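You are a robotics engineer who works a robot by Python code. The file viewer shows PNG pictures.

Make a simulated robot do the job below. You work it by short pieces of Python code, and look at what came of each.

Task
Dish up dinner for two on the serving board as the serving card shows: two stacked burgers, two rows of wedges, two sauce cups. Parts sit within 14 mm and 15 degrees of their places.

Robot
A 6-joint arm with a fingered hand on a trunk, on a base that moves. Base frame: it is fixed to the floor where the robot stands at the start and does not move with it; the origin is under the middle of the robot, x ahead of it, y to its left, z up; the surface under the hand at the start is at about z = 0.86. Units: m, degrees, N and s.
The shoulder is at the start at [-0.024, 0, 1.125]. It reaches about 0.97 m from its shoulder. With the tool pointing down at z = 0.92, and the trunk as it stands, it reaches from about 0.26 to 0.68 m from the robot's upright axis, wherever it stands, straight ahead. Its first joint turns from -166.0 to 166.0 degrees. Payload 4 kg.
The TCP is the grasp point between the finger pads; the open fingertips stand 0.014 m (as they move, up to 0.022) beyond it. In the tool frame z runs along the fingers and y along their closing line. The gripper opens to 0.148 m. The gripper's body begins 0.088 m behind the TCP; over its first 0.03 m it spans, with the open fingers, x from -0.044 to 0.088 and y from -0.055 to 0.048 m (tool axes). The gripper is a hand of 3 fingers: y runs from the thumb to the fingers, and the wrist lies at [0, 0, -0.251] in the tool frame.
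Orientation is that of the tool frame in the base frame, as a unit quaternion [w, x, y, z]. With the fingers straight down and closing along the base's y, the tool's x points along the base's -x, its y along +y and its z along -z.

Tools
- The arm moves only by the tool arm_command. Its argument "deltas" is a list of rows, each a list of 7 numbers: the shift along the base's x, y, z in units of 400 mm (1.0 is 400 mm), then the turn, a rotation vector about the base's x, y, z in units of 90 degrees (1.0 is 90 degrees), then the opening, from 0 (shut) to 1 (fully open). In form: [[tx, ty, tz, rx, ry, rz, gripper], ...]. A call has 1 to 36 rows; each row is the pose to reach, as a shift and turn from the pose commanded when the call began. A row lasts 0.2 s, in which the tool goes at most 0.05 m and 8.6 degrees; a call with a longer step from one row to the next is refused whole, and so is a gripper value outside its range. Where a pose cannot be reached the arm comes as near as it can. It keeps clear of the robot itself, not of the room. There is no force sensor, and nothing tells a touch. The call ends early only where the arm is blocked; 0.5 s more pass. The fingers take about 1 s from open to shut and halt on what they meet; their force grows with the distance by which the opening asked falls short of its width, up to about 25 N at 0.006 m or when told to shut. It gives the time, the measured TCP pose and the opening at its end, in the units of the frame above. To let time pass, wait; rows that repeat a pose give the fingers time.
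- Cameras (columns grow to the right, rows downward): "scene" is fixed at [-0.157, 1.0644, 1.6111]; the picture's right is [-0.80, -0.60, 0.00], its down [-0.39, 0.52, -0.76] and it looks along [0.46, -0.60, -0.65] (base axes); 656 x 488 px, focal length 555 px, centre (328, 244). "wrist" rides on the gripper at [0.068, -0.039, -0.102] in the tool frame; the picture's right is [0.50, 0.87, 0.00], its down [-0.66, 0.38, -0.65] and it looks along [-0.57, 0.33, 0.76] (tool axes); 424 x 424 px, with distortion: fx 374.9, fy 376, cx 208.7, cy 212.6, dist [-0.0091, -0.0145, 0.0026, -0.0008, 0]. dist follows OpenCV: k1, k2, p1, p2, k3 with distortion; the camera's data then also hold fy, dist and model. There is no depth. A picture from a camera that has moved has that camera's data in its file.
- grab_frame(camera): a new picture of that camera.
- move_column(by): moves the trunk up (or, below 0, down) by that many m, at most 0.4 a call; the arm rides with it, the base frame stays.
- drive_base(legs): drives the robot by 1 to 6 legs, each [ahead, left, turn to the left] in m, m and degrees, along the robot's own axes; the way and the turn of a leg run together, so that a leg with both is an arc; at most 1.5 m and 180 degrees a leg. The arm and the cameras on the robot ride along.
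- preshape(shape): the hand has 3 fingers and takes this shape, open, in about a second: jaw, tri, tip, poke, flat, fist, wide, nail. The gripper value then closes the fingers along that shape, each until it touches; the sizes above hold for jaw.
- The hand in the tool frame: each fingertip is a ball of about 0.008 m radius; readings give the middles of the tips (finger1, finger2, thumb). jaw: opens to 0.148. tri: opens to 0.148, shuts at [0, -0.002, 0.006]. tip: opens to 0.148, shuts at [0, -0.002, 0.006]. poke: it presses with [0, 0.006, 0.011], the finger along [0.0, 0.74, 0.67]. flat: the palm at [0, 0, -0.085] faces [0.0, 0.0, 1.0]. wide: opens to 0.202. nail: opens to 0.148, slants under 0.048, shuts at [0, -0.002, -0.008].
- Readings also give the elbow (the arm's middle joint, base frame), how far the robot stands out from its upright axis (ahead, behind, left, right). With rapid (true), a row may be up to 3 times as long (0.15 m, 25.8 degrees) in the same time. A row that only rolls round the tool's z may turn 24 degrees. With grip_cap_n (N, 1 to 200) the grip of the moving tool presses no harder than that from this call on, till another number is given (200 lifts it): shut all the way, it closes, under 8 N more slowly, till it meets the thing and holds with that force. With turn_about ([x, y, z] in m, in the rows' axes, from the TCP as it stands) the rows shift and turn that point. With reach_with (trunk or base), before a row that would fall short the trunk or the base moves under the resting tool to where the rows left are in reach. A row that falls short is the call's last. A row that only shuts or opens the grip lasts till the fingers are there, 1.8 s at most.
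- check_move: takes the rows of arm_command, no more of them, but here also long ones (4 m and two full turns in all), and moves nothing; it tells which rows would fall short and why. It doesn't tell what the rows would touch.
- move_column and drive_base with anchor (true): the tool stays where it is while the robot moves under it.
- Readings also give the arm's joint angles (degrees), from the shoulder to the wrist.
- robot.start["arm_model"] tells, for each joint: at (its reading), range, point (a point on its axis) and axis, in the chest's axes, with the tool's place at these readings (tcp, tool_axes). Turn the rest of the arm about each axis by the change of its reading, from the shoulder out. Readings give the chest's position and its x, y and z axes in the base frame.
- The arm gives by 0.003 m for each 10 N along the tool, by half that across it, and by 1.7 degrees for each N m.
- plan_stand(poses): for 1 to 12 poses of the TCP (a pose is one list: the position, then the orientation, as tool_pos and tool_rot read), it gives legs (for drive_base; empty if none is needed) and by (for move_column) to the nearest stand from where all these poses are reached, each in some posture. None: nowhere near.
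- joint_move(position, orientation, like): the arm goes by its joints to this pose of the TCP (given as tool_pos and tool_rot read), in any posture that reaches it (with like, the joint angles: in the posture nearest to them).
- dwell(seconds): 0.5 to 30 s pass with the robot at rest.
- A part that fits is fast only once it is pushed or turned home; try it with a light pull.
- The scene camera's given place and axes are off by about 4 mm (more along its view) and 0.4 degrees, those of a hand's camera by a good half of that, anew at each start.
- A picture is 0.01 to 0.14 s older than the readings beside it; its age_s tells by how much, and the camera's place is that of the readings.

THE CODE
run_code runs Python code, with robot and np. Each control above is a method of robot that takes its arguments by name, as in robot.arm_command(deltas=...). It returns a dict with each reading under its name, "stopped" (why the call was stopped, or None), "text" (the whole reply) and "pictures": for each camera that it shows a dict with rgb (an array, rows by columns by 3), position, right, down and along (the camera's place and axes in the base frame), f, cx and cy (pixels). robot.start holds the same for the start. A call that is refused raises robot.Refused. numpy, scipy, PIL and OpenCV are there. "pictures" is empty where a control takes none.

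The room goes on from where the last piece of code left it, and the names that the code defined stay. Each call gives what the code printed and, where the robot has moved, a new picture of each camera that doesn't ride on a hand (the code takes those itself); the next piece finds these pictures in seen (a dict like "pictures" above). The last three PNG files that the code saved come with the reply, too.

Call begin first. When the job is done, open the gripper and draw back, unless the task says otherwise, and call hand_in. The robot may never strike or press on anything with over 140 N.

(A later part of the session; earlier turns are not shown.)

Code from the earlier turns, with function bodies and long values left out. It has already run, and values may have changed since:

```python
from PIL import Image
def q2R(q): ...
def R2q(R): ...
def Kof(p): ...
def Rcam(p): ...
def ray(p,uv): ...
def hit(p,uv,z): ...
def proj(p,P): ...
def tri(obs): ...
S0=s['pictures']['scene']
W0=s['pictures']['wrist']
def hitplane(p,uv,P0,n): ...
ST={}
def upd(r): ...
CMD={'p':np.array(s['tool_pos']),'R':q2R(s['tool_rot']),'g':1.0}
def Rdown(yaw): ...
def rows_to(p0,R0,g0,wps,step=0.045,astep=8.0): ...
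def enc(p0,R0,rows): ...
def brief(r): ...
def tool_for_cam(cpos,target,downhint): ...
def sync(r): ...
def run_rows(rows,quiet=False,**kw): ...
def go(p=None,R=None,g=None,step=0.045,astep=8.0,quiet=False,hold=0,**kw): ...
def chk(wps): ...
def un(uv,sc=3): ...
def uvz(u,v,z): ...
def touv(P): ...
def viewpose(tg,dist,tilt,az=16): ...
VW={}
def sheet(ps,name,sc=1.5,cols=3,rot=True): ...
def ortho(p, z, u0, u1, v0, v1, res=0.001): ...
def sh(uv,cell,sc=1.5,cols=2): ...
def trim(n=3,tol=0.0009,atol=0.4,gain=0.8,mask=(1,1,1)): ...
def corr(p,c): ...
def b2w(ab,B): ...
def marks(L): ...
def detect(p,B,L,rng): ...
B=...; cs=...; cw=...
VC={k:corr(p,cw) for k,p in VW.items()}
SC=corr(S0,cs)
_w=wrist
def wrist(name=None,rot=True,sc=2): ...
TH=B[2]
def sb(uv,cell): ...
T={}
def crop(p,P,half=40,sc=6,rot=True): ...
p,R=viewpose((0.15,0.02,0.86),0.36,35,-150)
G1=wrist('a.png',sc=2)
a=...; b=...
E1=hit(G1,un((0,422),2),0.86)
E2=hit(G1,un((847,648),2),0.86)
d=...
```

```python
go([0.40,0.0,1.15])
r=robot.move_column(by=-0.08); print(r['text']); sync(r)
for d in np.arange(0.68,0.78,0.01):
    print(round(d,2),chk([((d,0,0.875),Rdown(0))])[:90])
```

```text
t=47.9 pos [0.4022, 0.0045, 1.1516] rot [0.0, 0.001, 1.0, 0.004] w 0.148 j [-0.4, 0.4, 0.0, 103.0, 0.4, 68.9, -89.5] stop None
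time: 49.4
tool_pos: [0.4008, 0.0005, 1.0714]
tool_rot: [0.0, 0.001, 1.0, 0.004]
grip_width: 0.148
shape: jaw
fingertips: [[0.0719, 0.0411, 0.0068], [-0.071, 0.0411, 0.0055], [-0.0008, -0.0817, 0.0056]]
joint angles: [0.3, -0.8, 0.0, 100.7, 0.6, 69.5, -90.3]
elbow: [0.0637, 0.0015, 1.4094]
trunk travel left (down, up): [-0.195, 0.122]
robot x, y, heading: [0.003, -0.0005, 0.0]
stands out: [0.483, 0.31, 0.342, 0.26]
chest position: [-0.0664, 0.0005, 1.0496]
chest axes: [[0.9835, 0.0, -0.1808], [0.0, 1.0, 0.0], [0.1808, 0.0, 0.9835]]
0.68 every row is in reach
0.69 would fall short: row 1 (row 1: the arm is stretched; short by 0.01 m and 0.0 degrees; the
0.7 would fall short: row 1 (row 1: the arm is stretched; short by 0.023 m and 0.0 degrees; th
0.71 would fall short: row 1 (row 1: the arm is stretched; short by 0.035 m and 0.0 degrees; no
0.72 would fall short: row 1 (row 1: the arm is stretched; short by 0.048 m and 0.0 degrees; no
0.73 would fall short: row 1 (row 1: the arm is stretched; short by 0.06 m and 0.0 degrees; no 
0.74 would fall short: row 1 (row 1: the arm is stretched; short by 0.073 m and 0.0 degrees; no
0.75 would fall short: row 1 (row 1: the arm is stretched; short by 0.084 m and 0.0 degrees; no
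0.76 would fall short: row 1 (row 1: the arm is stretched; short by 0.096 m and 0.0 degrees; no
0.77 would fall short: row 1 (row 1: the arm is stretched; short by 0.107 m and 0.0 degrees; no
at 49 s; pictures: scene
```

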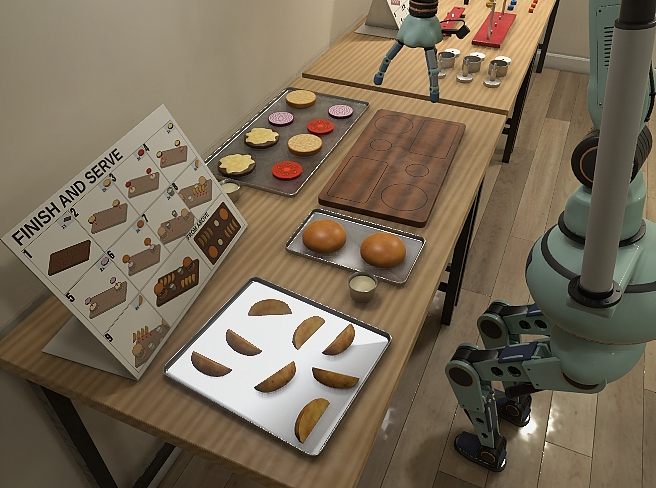

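```python
r=robot.move_column(by=0.08); sync(r); brief(r); print(r['trunk travel left (down, up)'])
go([0.40,0.0,1.08],Rdown(0))
FT={}
for shp in ('tri','nail','jaw'):
    r=robot.preshape(shape=shp); upd(r); CMD['g']=1; FT[shp]=[]
    ims=[]
    for g in (1,0.85,0.7,0.6,0.5,0.4,0.3,0.2,0.1):
        r=go(g=g,quiet=True,hold=1); FT[shp].append((g,r['grip_width'],np.array(r['fingertips'])))
        print(shp,g,r['grip_width'],r['fingertips'])
        if g in (0.7,0.5,0.2): ims.append(wrist())
    sheet(ims,shp+'.png',sc=1)
go(g=1)
```

```text
t=51.0 pos [0.3992, 0.0014, 1.1495] rot [-0.001, 0.001, 1.0, 0.004] w 0.148 j [0.2, 0.3, 0.0, 103.4, 0.6, 68.7, -90.1] stop None
[-0.275, 0.042]
t=52.0 pos [0.3994, -0.0026, 1.0816] rot [0.003, 0.002, 1.0, 0.001] w 0.148 j [0.3, 3.7, 0.0, 111.1, 0.2, 57.3, -90.2] stop None
tri 1 0.148 [[0.0719, 0.0411, 0.0068], [-0.071, 0.0411, 0.0055], [-0.0008, -0.0817, 0.0056]]
tri 0.85 0.1185 [[0.0578, 0.034, 0.0064], [-0.0584, 0.0331, 0.0073], [-0.0002, -0.0684, 0.0072]]
tri 0.7 0.1019 [[0.0506, 0.0299, 0.006], [-0.0505, 0.0292, 0.0056], [0.0002, -0.0593, 0.0053]]
tri 0.6 0.0886 [[0.0448, 0.0257, 0.0063], [-0.0459, 0.0255, 0.0049], [0.0003, -0.0519, 0.006]]
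tri 0.5 0.0739 [[0.0387, 0.0216, 0.0062], [-0.0387, 0.0229, 0.0062], [-0.0003, -0.0453, 0.0054]]
tri 0.4 0.0591 [[0.0321, 0.0188, 0.0065], [-0.0315, 0.0197, 0.0057], [-0.0006, -0.037, 0.0063]]
tri 0.3 0.0426 [[0.0231, 0.0129, 0.0047], [-0.024, 0.0146, 0.0047], [0.0005, -0.0267, 0.0056]]
tri 0.2 0.0285 [[0.019, 0.0109, 0.0051], [-0.0191, 0.0114, 0.0055], [0.0001, -0.0218, 0.0056]]
tri 0.1 0.0145 [[0.0133, 0.0084, 0.0065], [-0.0134, 0.0064, 0.006], [-0.0001, -0.0148, 0.006]]
nail 1 0.1472 [[0.0706, 0.0413, 0.0057], [-0.0703, 0.0411, 0.0061], [0.0003, -0.0817, 0.0059]]
nail 0.85 0.1221 [[0.0601, 0.0346, 0.0056], [-0.06, 0.0348, 0.0061], [-0.0004, -0.0713, 0.0067]]
nail 0.7 0.1014 [[0.0508, 0.029, 0.0057], [-0.0515, 0.0288, 0.0056], [-0.0005, -0.0602, 0.0052]]
nail 0.6 0.0882 [[0.045, 0.0264, 0.0062], [-0.0445, 0.0257, 0.0058], [0.0007, -0.0529, 0.0062]]
nail 0.5 0.0727 [[0.0396, 0.0222, 0.0064], [-0.0392, 0.0219, 0.0063], [-0.0001, -0.0447, 0.006]]
nail 0.4 0.0574 [[0.0323, 0.0193, -0.0021], [-0.0322, 0.0188, -0.0016], [0.0003, -0.0381, -0.0013]]
nail 0.3 0.0455 [[0.0246, 0.0134, -0.0086], [-0.0246, 0.0143, -0.0092], [-0.0001, -0.0296, -0.0076]]
nail 0.2 0.0296 [[0.0192, 0.0107, -0.0087], [-0.0185, 0.011, -0.0096], [0.0003, -0.0227, -0.0095]]
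nail 0.1 0.0142 [[0.0128, 0.0072, -0.0081], [-0.0136, 0.0065, -0.0085], [0.0004, -0.0152, -0.0085]]
jaw 1 0.1463 [[0.0714, 0.0408, 0.0058], [-0.0711, 0.0403, 0.0057], [-0.0001, -0.0819, 0.0057]]
jaw 0.85 0.1205 [[0.0599, 0.0343, 0.0069], [-0.0593, 0.0355, 0.0074], [-0.0002, -0.0714, 0.0059]]
jaw 0.7 0.1019 [[0.0526, 0.0301, 0.0057], [-0.051, 0.0306, 0.006], [-0.0007, -0.0596, 0.0057]]
jaw 0.6 0.0875 [[0.0449, 0.0255, 0.0048], [-0.0452, 0.0263, 0.0061], [-0.0005, -0.0522, 0.0056]]
jaw 0.5 0.0731 [[0.0386, 0.0224, 0.0057], [-0.0385, 0.0219, 0.0062], [-0.0007, -0.0453, 0.0064]]
jaw 0.4 0.0586 [[0.0322, 0.0179, 0.0058], [-0.0313, 0.0182, 0.0057], [0.0, -0.0376, 0.006]]
jaw 0.3 0.0444 [[0.0264, 0.0154, 0.006], [-0.0257, 0.0147, 0.0053], [0.0009, -0.0292, 0.0054]]
jaw 0.2 0.0308 [[0.019, 0.0111, 0.0045], [-0.0185, 0.0106, 0.0047], [0.0003, -0.0223, 0.0058]]
jaw 0.1 0.0138 [[0.012, 0.0072, 0.0047], [-0.0124, 0.0063, 0.0059], [0.0, -0.0145, 0.0061]]
t=88.8 pos [0.3993, -0.0026, 1.0816] rot [-0.001, 0.001, 1.0, -0.001] w 0.1474 j [0.1, 3.9, 0.0, 110.9, -0.2, 57.7, -89.8] stop None
at 89 s; pictures: scene, tri.png, nail.png, jaw.png
```

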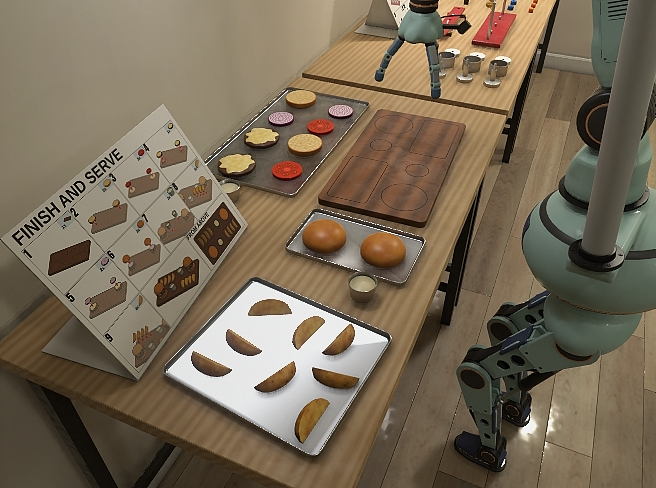

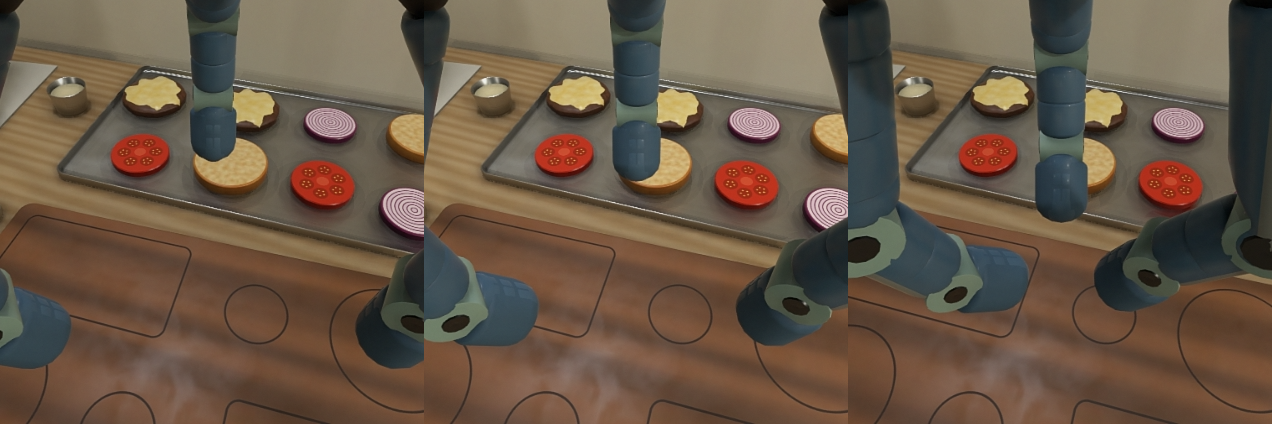

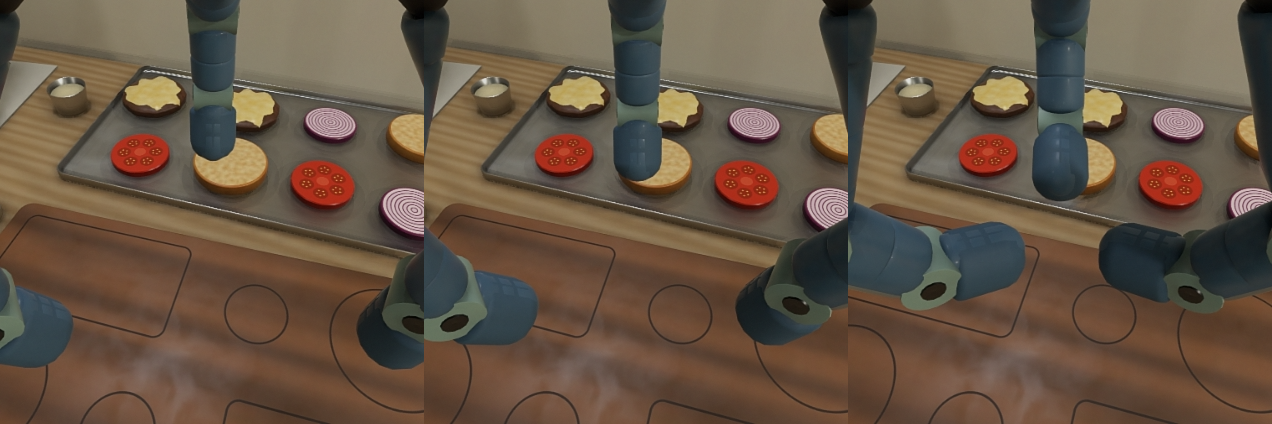

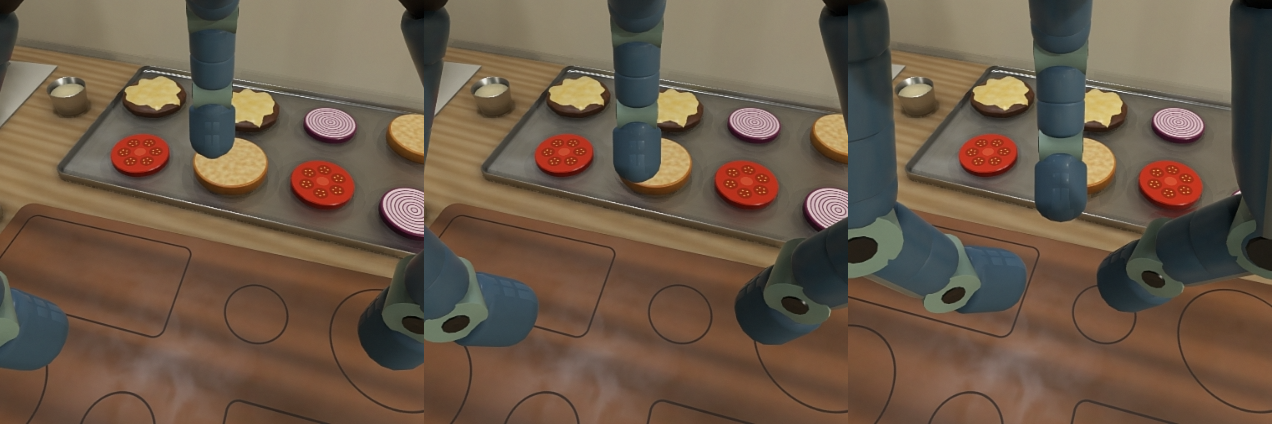

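```python
TA=np.radians(13.1); NT=np.array([np.cos(TA),np.sin(TA),0]); LT=np.array([-np.sin(TA),np.cos(TA),0])
def basepos():
    x,y,h=ST['robot x, y, heading']; P=np.array([x,y,0]); return round(P@NT,4),round(P@LT,4),h
def drive_to(n,lat):
    x,y,h=ST['robot x, y, heading']; d=NT*n+LT*lat-np.array([x,y,0]); hh=np.radians(h)
    leg=[float(d[0]*np.cos(hh)+d[1]*np.sin(hh)),float(-d[0]*np.sin(hh)+d[1]*np.cos(hh)),0.0]
    r=robot.drive_base(legs=[leg]); sync(r); brief(r); print('base',basepos(),r['trunk travel left (down, up)'],r['chest position']); return r
r=robot.drive_base(legs=[[0,0,13.1]]); sync(r); print(r['text'])
r=drive_to(0.05,-0.19); print(r['text'])
```

```text
time: 90.1
tool_pos: [0.3893, 0.0872, 1.0804]
tool_rot: [-0.001, -0.11, 0.994, -0.002]
grip_width: 0.1475
shape: jaw
fingertips: [[0.0713, 0.0411, 0.0062], [-0.0714, 0.0415, 0.0064], [0.0002, -0.0831, 0.0048]]
joint angles: [0.1, 3.9, 0.0, 110.9, -0.2, 57.7, -89.8]
elbow: [0.0852, 0.0207, 1.4834]
trunk travel left (down, up): [-0.275, 0.042]
robot x, y, heading: [0.002, 0.0009, 13.0]
stands out: [0.482, 0.278, 0.343, 0.26]
chest position: [-0.0538, -0.011, 1.1292]
chest axes: [[0.9661, 0.2216, -0.1328], [-0.2236, 0.9747, -0.0001], [0.1294, 0.0298, 0.9911]]
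t=92.7 pos [0.4798, -0.0858, 1.081] rot [0.0, -0.113, 0.994, -0.002] w 0.1475 j [0.1, 3.9, 0.0, 110.9, -0.2, 57.7, -89.8] stop None
base (np.float64(0.0479), np.float64(-0.194), 13.0) [-0.275, 0.042] [0.0382, -0.1896, 1.1281]
time: 92.7
tool_pos: [0.4798, -0.0858, 1.081]
tool_rot: [0.0, -0.113, 0.994, -0.002]
grip_width: 0.1475
shape: jaw
fingertips: [[0.0713, 0.0411, 0.0062], [-0.0714, 0.0415, 0.0064], [0.0002, -0.0831, 0.0048]]
joint angles: [0.1, 3.9, 0.0, 110.9, -0.2, 57.7, -89.8]
elbow: [0.1741, -0.1573, 1.4845]
trunk travel left (down, up): [-0.275, 0.042]
robot x, y, heading: [0.0906, -0.1781, 13.0]
stands out: [0.482, 0.278, 0.342, 0.26]
chest position: [0.0382, -0.1896, 1.1281]
chest axes: [[0.9648, 0.2272, -0.1328], [-0.2292, 0.9734, 0.0003], [0.1293, 0.0302, 0.9911]]
at 93 s; pictures: scene
```

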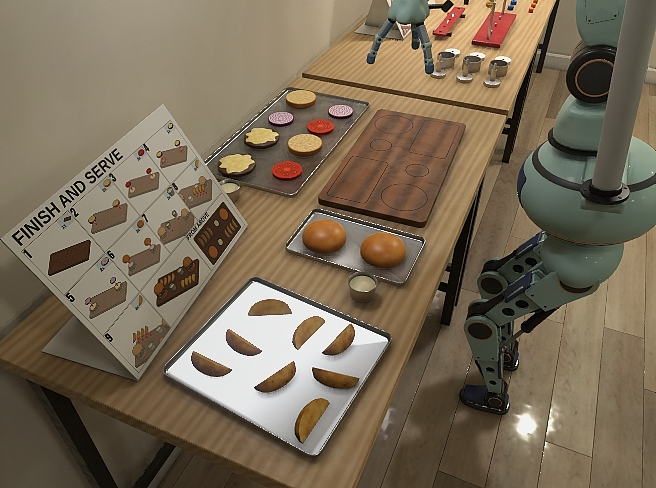

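```python
def nl(P): P=np.array(P); return np.array([P@NT,P@LT,P[2]])
S1=corr(seen['scene'],cs)
for uv in [(443,324),(449,323),(456,305),(510,162)]: print(nl(hit(SC,uv,0.0)))
print('corner',nl(hit(SC,(509,113),0.86)))
Image.fromarray(S1['rgb']).crop((400,100,656,440)).resize((1024,1360),Image.LANCZOS).save('a.png')
```

```text
[ 0.2585 -0.3768  0.    ]
[ 0.2389 -0.3908  0.    ]
[ 0.2371 -0.4928 -0.    ]
[ 0.2254 -1.6258  0.    ]
corner [ 0.1998 -0.4442  0.86  ]
at 93 s; pictures: a.png
```

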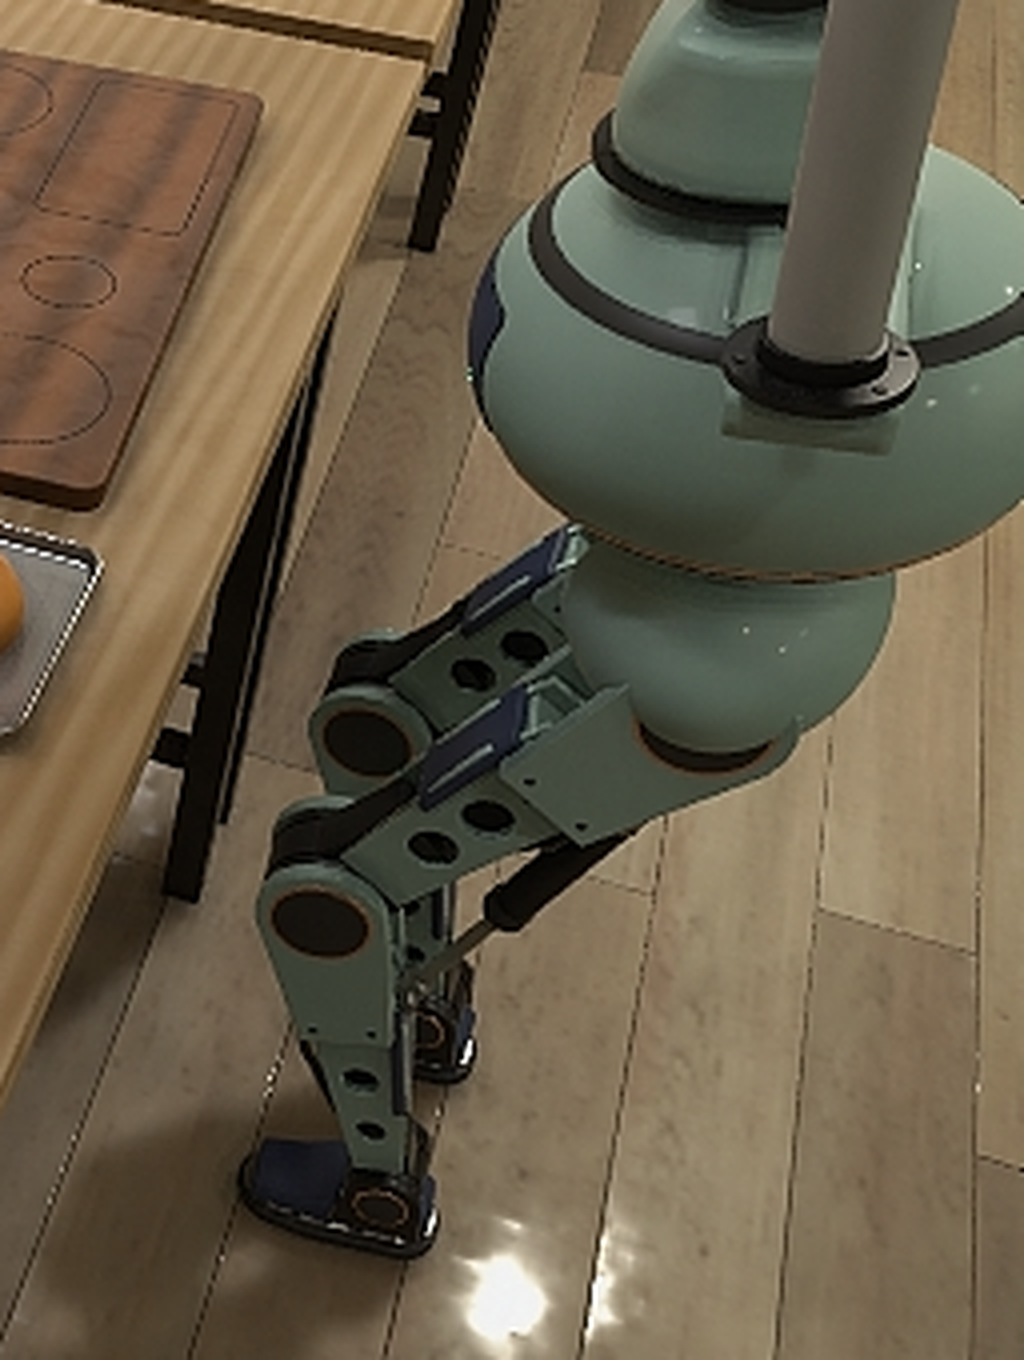

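```python
r=drive_to(0.10,-0.165)
IT={'tom1':(0.6068,0.2237),'tom2':(0.6715,0.0051),'oni1':(0.6789,-0.0983),'oni2':(0.788,0.0344),'bun1':(0.639,0.110),'bun2':(0.8067,-0.0826)}
def o2w(px,py,u1,v1,res): return uvz(u1-py*res,v1-px*res,0)[:2]
IT['pat1']=o2w(339,208,0.87,0.25,0.0005); IT['pat2']=o2w(613,205,0.87,0.25,0.0005)
BUR=b2w([(-0.1545,-0.0578),(0.1545,0.0578)],B); CUP=b2w([(-0.04,-0.058),(0.04,0.058)],B)
print(BUR,CUP)
bp=np.array(ST['robot x, y, heading'][:2])
for k,v in list(IT.items())+[('A',BUR[0][:2]),('B',BUR[1][:2])]:
    print(k,np.array(v),round(np.linalg.norm(v-bp),3),chk([((v[0],v[1],0.96),Rdown(0)),((v[0],v[1],0.875),Rdown(0))])[:100])
```

```text
t=96.6 pos [0.4805, -0.0848, 1.0808] rot [0.0, -0.113, 0.994, -0.002] w 0.1475 j [0.1, 3.9, 0.0, 110.9, -0.2, 57.7, -89.8] stop stopped in leg 1: the robot was blocked (the scanner: something stands in the base's way); the commanded pose is now the measured one
base (np.float64(0.0499), np.float64(-0.1874), 13.1) [-0.275, 0.042] [0.0392, -0.1866, 1.1274]
[[ 0.316   0.1574  0.8778]
 [ 0.5093 -0.11    0.8778]] [[0.3461 0.0469 0.8778]
 [0.4791 0.0005 0.8778]]
tom1 [0.6068 0.2237] 0.65 every row is in reach
tom2 [0.6715 0.0051] 0.607 every row is in reach
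oni1 [ 0.6789 -0.0983] 0.592 every row is in reach
oni2 [0.788  0.0344] 0.727 would fall short: row 1, 2 (row 1: the arm is stretched; short by 0.037 m and 1.0 degrees; no clear 
bun1 [0.639 0.11 ] 0.616 every row is in reach
bun2 [ 0.8067 -0.0826] 0.721 would fall short: row 1, 2 (row 1: the arm is stretched; short by 0.03 m and 1.0 degrees; no clear p
pat1 [0.7174 0.2804] 0.772 would fall short: row 1, 2 (row 1: the arm is stretched; short by 0.092 m and 2.0 degrees; no clear 
pat2 [0.7551 0.1487] 0.737 would fall short: row 1, 2 (row 1: the arm is stretched; short by 0.05 m and 2.0 degrees; no clear p
A [0.316  0.1574] 0.398 every row is in reach
B [ 0.5093 -0.11  ] 0.423 every row is in reach
at 97 s; pictures: scene
```

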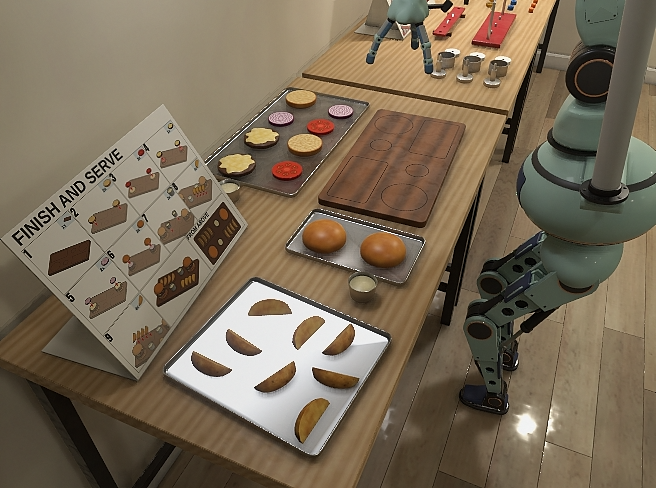

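```python
print(r['text'])
r=drive_to(0.05,-0.06)
if not r['stopped']:
    r=drive_to(0.078,-0.06)
```

```text
time: 96.6
tool_pos: [0.4805, -0.0848, 1.0808]
tool_rot: [0.0, -0.113, 0.994, -0.002]
grip_width: 0.1475
shape: jaw
fingertips: [[0.0713, 0.0411, 0.0062], [-0.0714, 0.0415, 0.0064], [0.0002, -0.0831, 0.0048]]
joint angles: [0.1, 3.9, 0.0, 110.9, -0.2, 57.7, -89.8]
elbow: [0.1781, -0.1538, 1.481]
trunk travel left (down, up): [-0.275, 0.042]
robot x, y, heading: [0.0911, -0.1712, 13.1]
stands out: [0.482, 0.278, 0.342, 0.26]
chest position: [0.0392, -0.1866, 1.1274]
chest axes: [[0.9648, 0.227, -0.1326], [-0.229, 0.9734, 0.0001], [0.1291, 0.0303, 0.9912]]
stopped in leg 1: the robot was blocked (the scanner: something stands in the base's way); the commanded pose is now the measured one
t=98.5 pos [0.4515, 0.0419, 1.0802] rot [0.0, -0.113, 0.994, -0.002] w 0.1475 j [0.1, 3.9, 0.0, 110.9, -0.2, 57.7, -89.8] stop None
base (np.float64(0.0481), np.float64(-0.0627), 13.4) [-0.275, 0.042] [0.0094, -0.0613, 1.1297]
t=99.7 pos [0.4795, 0.0515, 1.0808] rot [-0.001, -0.113, 0.994, -0.002] w 0.1475 j [0.1, 3.9, 0.0, 110.9, -0.2, 57.7, -89.8] stop None
base (np.float64(0.0772), np.float64(-0.0601), 13.1) [-0.275, 0.042] [0.0376, -0.0506, 1.1292]
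at 100 s; pictures: scene
```

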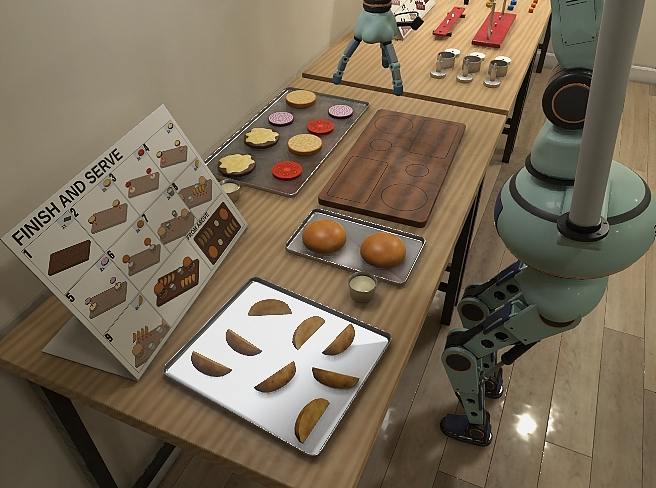

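```python
r=drive_to(0.10,-0.06)
def reach_report():
    bp=np.array(ST['robot x, y, heading'][:2])
    for k,v in list(IT.items())+[('A',BUR[0][:2]),('B',BUR[1][:2])]:
        print(k,np.array(v),round(np.linalg.norm(v-bp),3),chk([((v[0],v[1],0.96),Rdown(0)),((v[0],v[1],0.875),Rdown(0))])[:100])
reach_report()
```

```text
t=100.8 pos [0.5012, 0.0562, 1.0802] rot [0.0, -0.113, 0.994, -0.002] w 0.1475 j [0.1, 3.9, 0.0, 110.9, -0.2, 57.7, -89.8] stop None
base (np.float64(0.0997), np.float64(-0.0588), 13.2) [-0.275, 0.042] [0.0592, -0.0452, 1.1297]
tom1 [0.6068 0.2237] 0.56 every row is in reach
tom2 [0.6715 0.0051] 0.563 every row is in reach
oni1 [ 0.6789 -0.0983] 0.572 every row is in reach
oni2 [0.788  0.0344] 0.681 every row is in reach
bun1 [0.639 0.11 ] 0.548 every row is in reach
bun2 [ 0.8067 -0.0826] 0.698 every row is in reach
pat1 [0.7174 0.2804] 0.684 every row is in reach
pat2 [0.7551 0.1487] 0.67 every row is in reach
A [0.316  0.1574] 0.281 every row is in reach
B [ 0.5093 -0.11  ] 0.406 every row is in reach
at 101 s; pictures: scene
```

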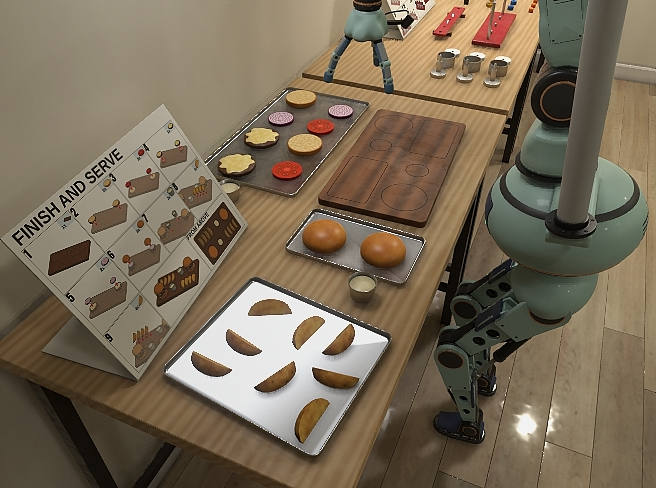

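```python
from PIL import ImageDraw
def circ(c,r,z,n=72):
    t=np.linspace(0,2*np.pi,n+1); return np.c_[c[0]+r*np.cos(t),c[1]+r*np.sin(t),np.full(n+1,z)]
def overlay(p,curves,sc=3,box=None,rot=None,dots=True,gain=1.0):
    rgb=np.clip(p['rgb']*gain,0,255).astype(np.uint8)
    im=Image.fromarray(rgb); W,H=im.size
    if box is None: box=(0,0,W,H)
    box=tuple(int(b) for b in box)
    im=im.crop(box); im=im.resize((im.size[0]*sc,im.size[1]*sc),Image.LANCZOS); d=ImageDraw.Draw(im)
    cols=[(0,255,0),(0,255,255),(255,255,0),(255,0,255)]
    for i,c in enumerate(curves):
        c=np.array(c).reshape(-1,3); c=c[(c-p['position'])@p['along']>0.02]
        if not len(c): continue
        uv=(proj(p,c).reshape(-1,2)+0.5-np.array(box[:2]))*sc
        for x,y in uv: d.ellipse((x-1,y-1,x+0.6,y+0.6),fill=cols[i%4])
    if rot is None: rot=(W==424)
    return im.rotate(180) if rot else im
def around(p,P,half): uv=proj(p,P); return (uv[0]-half,uv[1]-half,uv[0]+half,uv[1]+half)
def hcat(ims):
    S=Image.new('RGB',(sum(i.size[0] for i in ims),max(i.size[1] for i in ims))); x=0
    for i in ims: S.paste(i,(x,0)); x+=i.size[0]
    return S
def vcat(ims):
    S=Image.new('RGB',(max(i.size[0] for i in ims),sum(i.size[1] for i in ims))); y=0
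    for i in ims: S.paste(i,(0,y)); y+=i.size[1]
    return S
DIA={'tom':0.074,'oni':0.072,'bun':0.090,'pat':0.092}; TOP={'tom':0.871,'oni':0.871,'bun':0.880,'pat':0.878}
go([0.58,0.094,0.985],Rdown(-15)); trim()
P1=wrist()
cv=[]
for k,v in IT.items(): cv+=[circ(v,DIA[k[:3]]/2,TOP[k[:3]]),circ(v,DIA[k[:3]]/2,0.861)]
overlay(P1,cv).save('a.png')
overlay(VC['b2'],cv,sc=4,box=(0,284,424,424)).save('b.png')
```

```text
t=102.1 pos [0.5791, 0.0936, 0.9853] rot [-0.002, 0.13, 0.992, 0.001] w 0.1475 j [-1.8, 22.6, 0.0, 100.0, 0.0, 49.9, -60.0] stop None
at 103 s; pictures: scene, a.png, b.png
```

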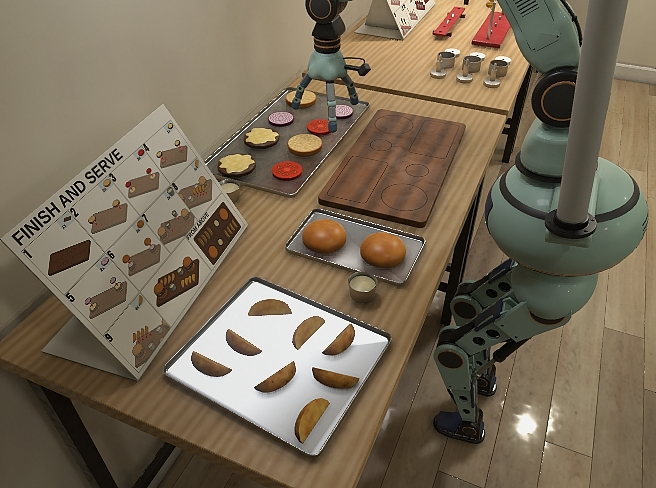

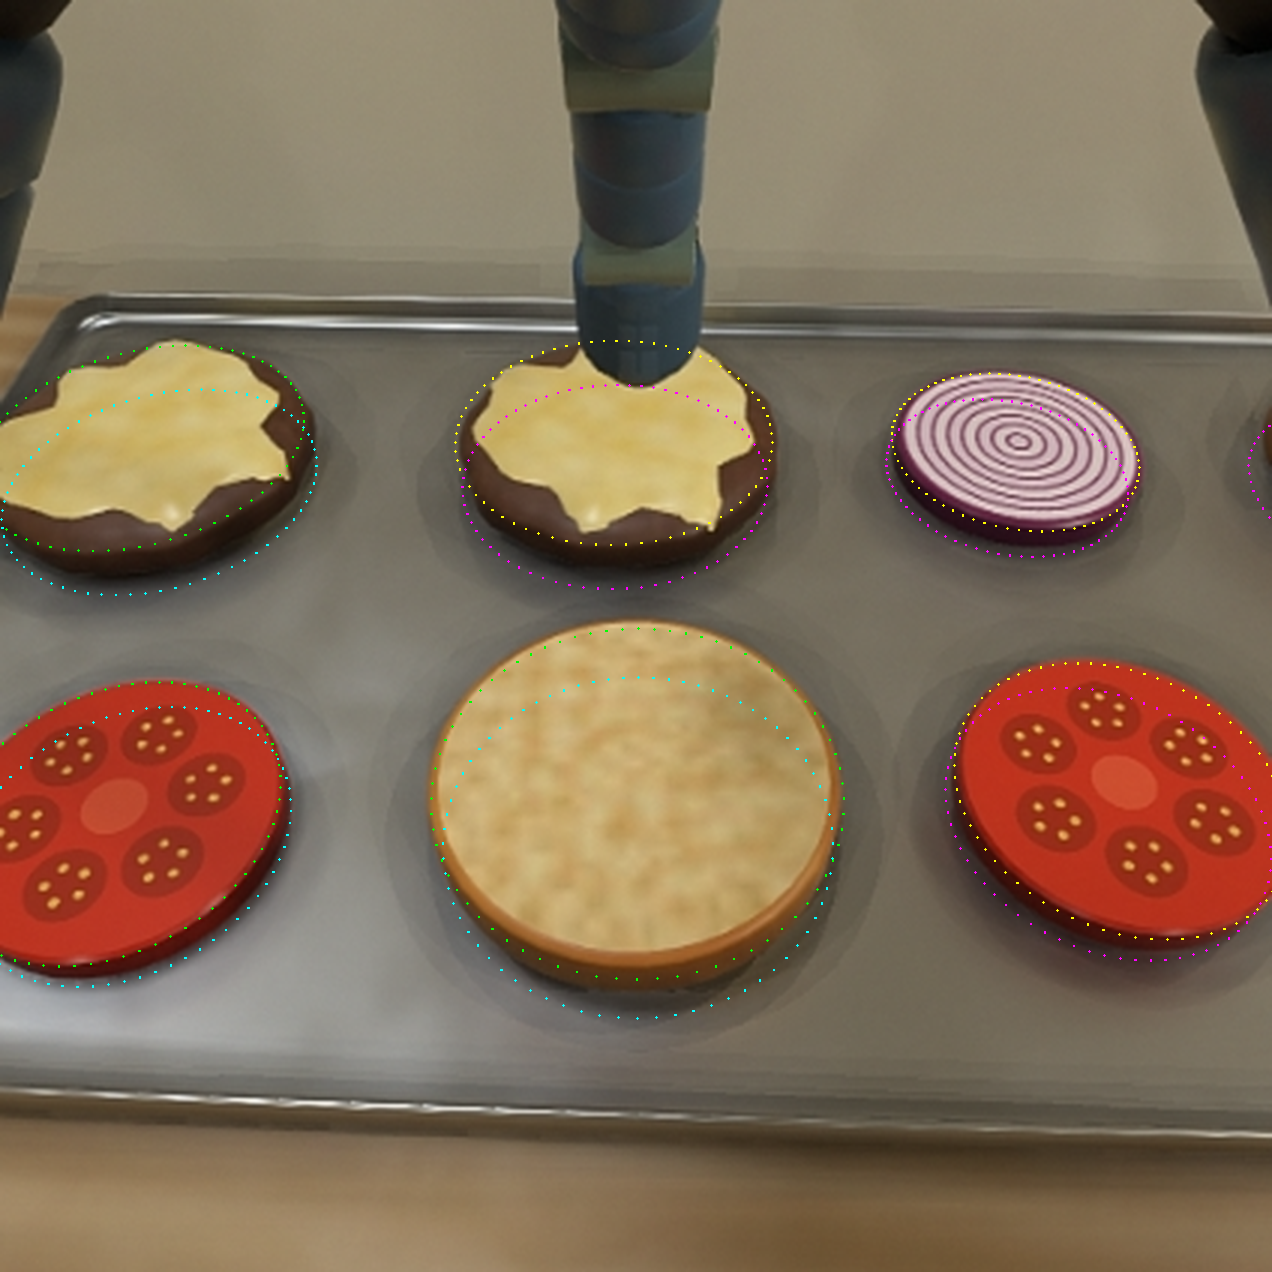

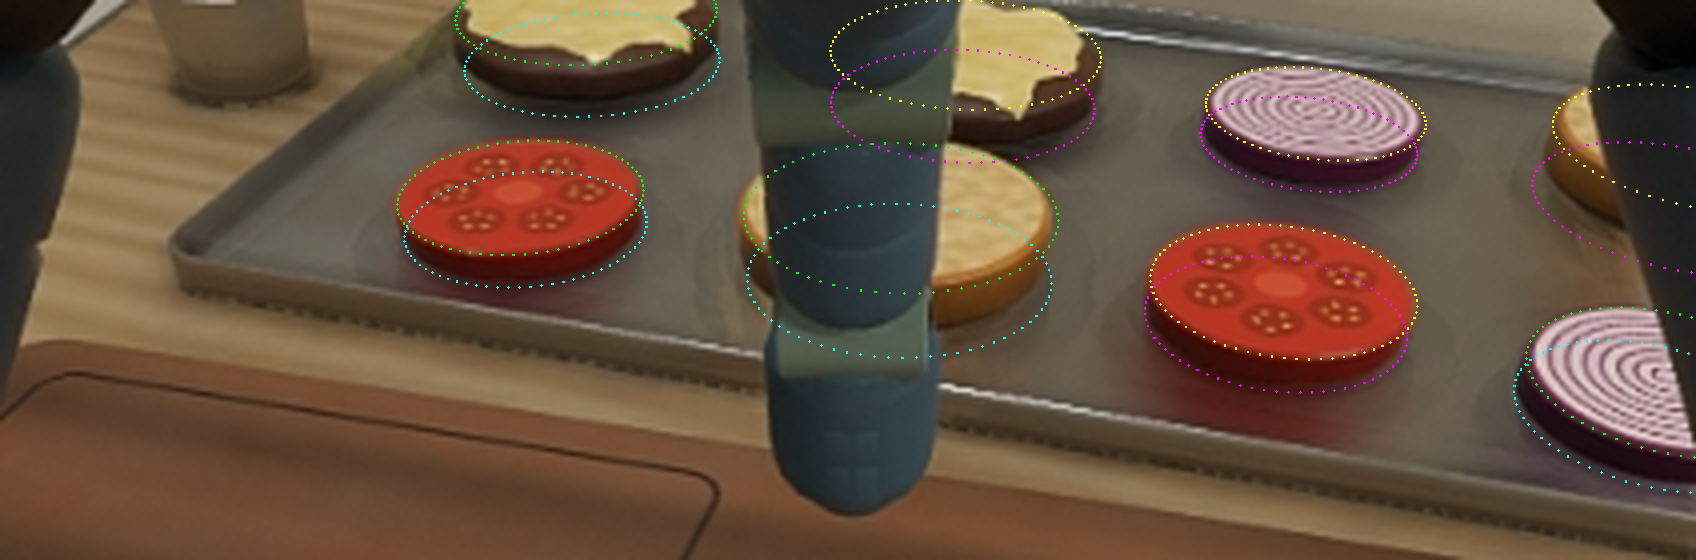

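```python
IT['bun1']=(0.6395,0.1108)
IT={k:np.array(v,float) for k,v in IT.items()}
RIM=[uvz(0.592,0.131,0)[:2],uvz(0.838,0.121,0)[:2],uvz(0.819,-0.351,0)[:2],uvz(0.575,-0.343,0)[:2]]
def segd(P,a,b):
    t=np.clip((P-a)@(b-a)/((b-a)@(b-a)),0,1); return np.linalg.norm(P-a-t*(b-a))
def tips_xy(c,w,yaw):
    a=np.radians(np.array([150,30,270])+yaw); return np.array(c[:2])+(w/2+0.008)*np.c_[np.cos(a),np.sin(a)]
def clearance(k,w,yaw):
    m=1
    for t in tips_xy(IT[k],w,yaw):
        for kk,v in IT.items():
            if kk!=k: m=min(m,np.linalg.norm(t-v)-DIA[kk[:3]]/2-0.010)
        for i in range(4): m=min(m,segd(t,RIM[i],RIM[(i+1)%4])-0.010)
    return m
for k in IT:
    w=DIA[k[:3]]+0.014
    print(k,[(y,int(clearance(k,w,y)*1000)) for y in range(-70,51,10)])
```

```text
tom1 [(-70, -6), (-60, -4), (-50, -1), (-40, 3), (-30, 9), (-20, 16), (-10, 13), (0, 7), (10, 1), (20, -2), (30, -5), (40, -6), (50, -6)]
tom2 [(-70, 6), (-60, 7), (-50, 4), (-40, 3), (-30, 5), (-20, 10), (-10, 8), (0, 5), (10, 6), (20, 9), (30, 7), (40, 5), (50, 6)]
oni1 [(-70, -9), (-60, -7), (-50, -4), (-40, 0), (-30, 6), (-20, 13), (-10, 10), (0, 4), (10, -1), (20, -5), (30, -8), (40, -9), (50, -9)]
oni2 [(-70, 16), (-60, 9), (-50, 4), (-40, 0), (-30, -2), (-20, -3), (-10, -3), (0, -1), (10, 1), (20, 6), (30, 12), (40, 19), (50, 16)]
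bun1 [(-70, -8), (-60, -6), (-50, -2), (-40, 2), (-30, 9), (-20, 6), (-10, 5), (0, 7), (10, 0), (20, -4), (30, -7), (40, -8), (50, -8)]
bun2 [(-70, -2), (-60, 4), (-50, 4), (-40, 0), (-30, -3), (-20, -4), (-10, -9), (0, -7), (10, -5), (20, -6), (30, -8), (40, -7), (50, -2)]
pat1 [(-70, 2), (-60, 6), (-50, 7), (-40, 4), (-30, 0), (-20, 0), (-10, -4), (0, -8), (10, 0), (20, -3), (30, -8), (40, -2), (50, 2)]
pat2 [(-70, 5), (-60, 8), (-50, 2), (-40, -2), (-30, -6), (-20, -7), (-10, -7), (0, -5), (10, -1), (20, 4), (30, 11), (40, 6), (50, 5)]
at 103 s; pictures: none, as the robot has not moved
```

```python
def G(w): return w/0.148
def approach(c,zg,w,yaw,zs=0.93,R=None):
    R=Rdown(yaw) if R is None else R
    go([c[0],c[1],max(zs,zg+0.03)],R,g=G(w),quiet=True,hold=1); trim()
    go([c[0],c[1],zg+0.022],step=0.012,quiet=True); trim()
    print('over',np.array(ST['tool_pos']),ST['grip_width'])
def down(zg,step=0.005):
    p=CMD['p'].copy(); p[2]=zg
    go(p,step=step,quiet=True,hold=1)
    print('down',np.array(ST['tool_pos'])-p,ST['tool_pos'],ST['grip_width'],ST['fingertips'])
def close(cap=6):
    r=go(g=0,quiet=True,grip_cap_n=cap)
    for i in range(4):
        w0=ST['grip_width']; r=go(g=0,quiet=True,hold=1)
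        if abs(ST['grip_width']-w0)<0.001: break
    print('closed',ST['tool_pos'],ST['grip_width'],ST['fingertips'])
def tipcenter():
    T=np.array(ST['fingertips']); A=2*(T[1:,:2]-T[0,:2]); b=(T[1:,:2]**2).sum(1)-(T[0,:2]**2).sum()
    c=np.linalg.solve(A,b); return np.r_[c,T[:,2].mean()],np.linalg.norm(T[0,:2]-c)
approach(IT['bun1'],0.879,0.104,-28)
a=wrist()
down(0.880); print(trim())
b=wrist()
sheet([a,b],'a.png',sc=2,cols=2)
```

```text
over [0.6388 0.1106 0.9036] 0.1037
down [-0.0017 -0.0001  0.0004] [0.6378, 0.1107, 0.8804] 0.1037 [[0.0521, 0.03, 0.006], [-0.0521, 0.03, 0.0059], [0.0, -0.0595, 0.0053]]
[-0.0009  0.     -0.0011]
at 111 s; pictures: scene, a.png
```

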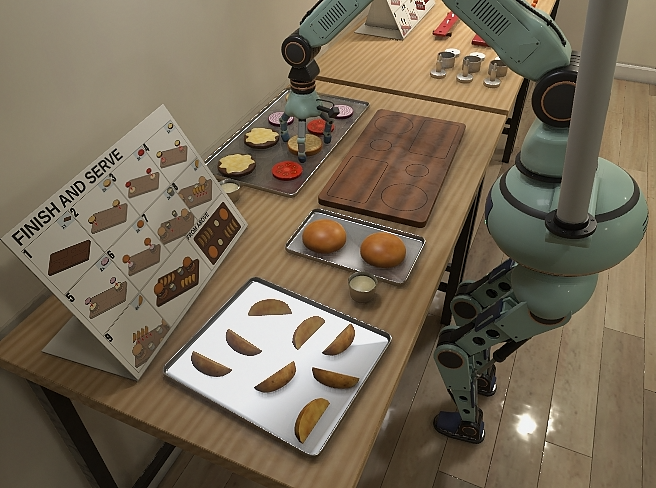

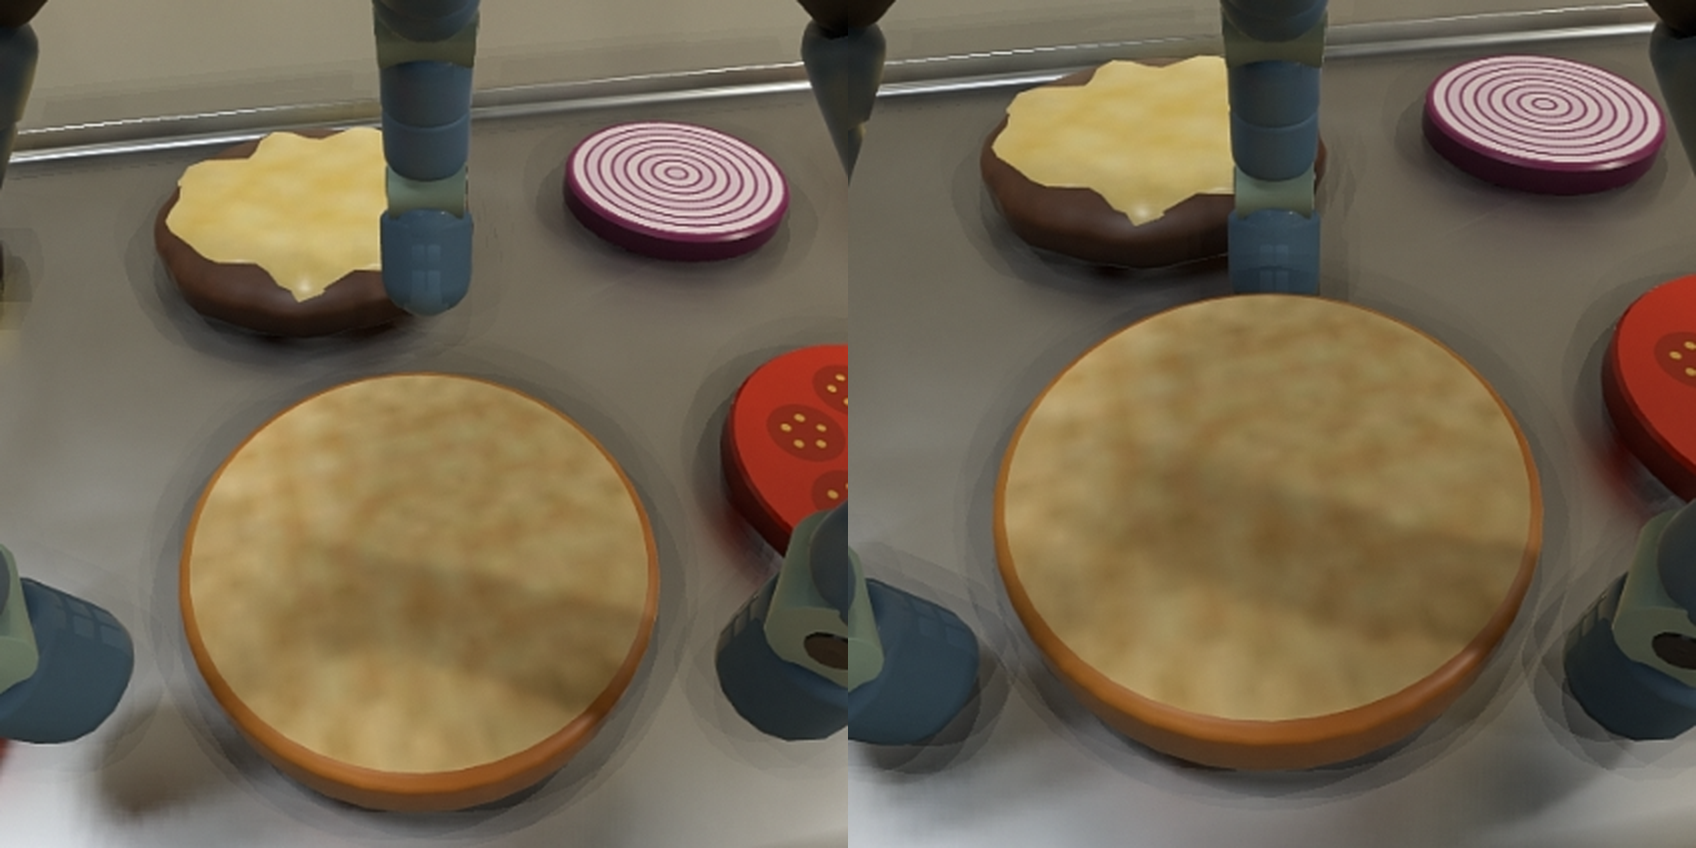

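```python
p0=CMD['p'].copy(); z0=ST['tool_pos'][2]
for i in range(1,9):
    go(p0-[0,0,0.001*i],quiet=True,hold=1)
    print(i,round(CMD['p'][2],4),ST['tool_pos'],ST['tool_rot'],ST['grip_width'],np.array(ST['fingertips'])[:,2])
    if ST['tool_pos'][2]-(z0-0.001*i)>0.002: break
go(p0+[0,0,0.001],quiet=True,hold=1); print(trim())
```

```text
1 0.879 [0.6386, 0.1108, 0.8789] [0.001, 0.241, 0.971, 0.0] 0.1038 [0.006  0.0059 0.0053]
2 0.878 [0.6386, 0.1109, 0.8786] [0.001, 0.242, 0.97, 0.002] 0.1049 [0.006  0.0059 0.0053]
3 0.877 [0.6386, 0.1109, 0.8785] [0.001, 0.241, 0.971, 0.003] 0.105 [0.006  0.0059 0.0053]
[-0.0003 -0.0003  0.0005]
at 115 s; pictures: scene
```

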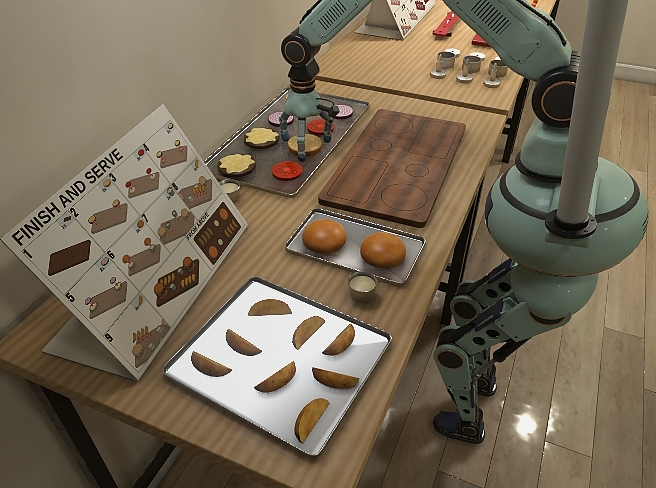

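```python
close(6); zg=ST['tool_pos'][2]; a=wrist()
go(CMD['p']+[0,0,0.02],step=0.006,quiet=True)
go(CMD['p']+[0,0,0.04],step=0.02); print(ST['fingertips'],tipcenter()); b=wrist()
sheet([a,b],'a.png',sc=2,cols=2)
```

```text
closed [0.6393, 0.1105, 0.8814] 0.0852 [[0.0388, 0.0233, 0.0059], [-0.0406, 0.0233, 0.0059], [-0.0002, -0.0569, 0.0064]]
t=119.2 pos [0.6401, 0.1107, 0.9412] rot [0.002, 0.241, 0.97, 0.0] w 0.0851 j [-2.1, 34.2, 0.0, 86.7, -0.4, 51.3, -46.6] stop None
[[0.04, 0.0234, 0.0056], [-0.0386, 0.0227, 0.0062], [0.0006, -0.0561, 0.0065]] (array([ 0.001 , -0.0068,  0.0061]), np.float64(0.04933345727006526))
at 119 s; pictures: scene, a.png
```

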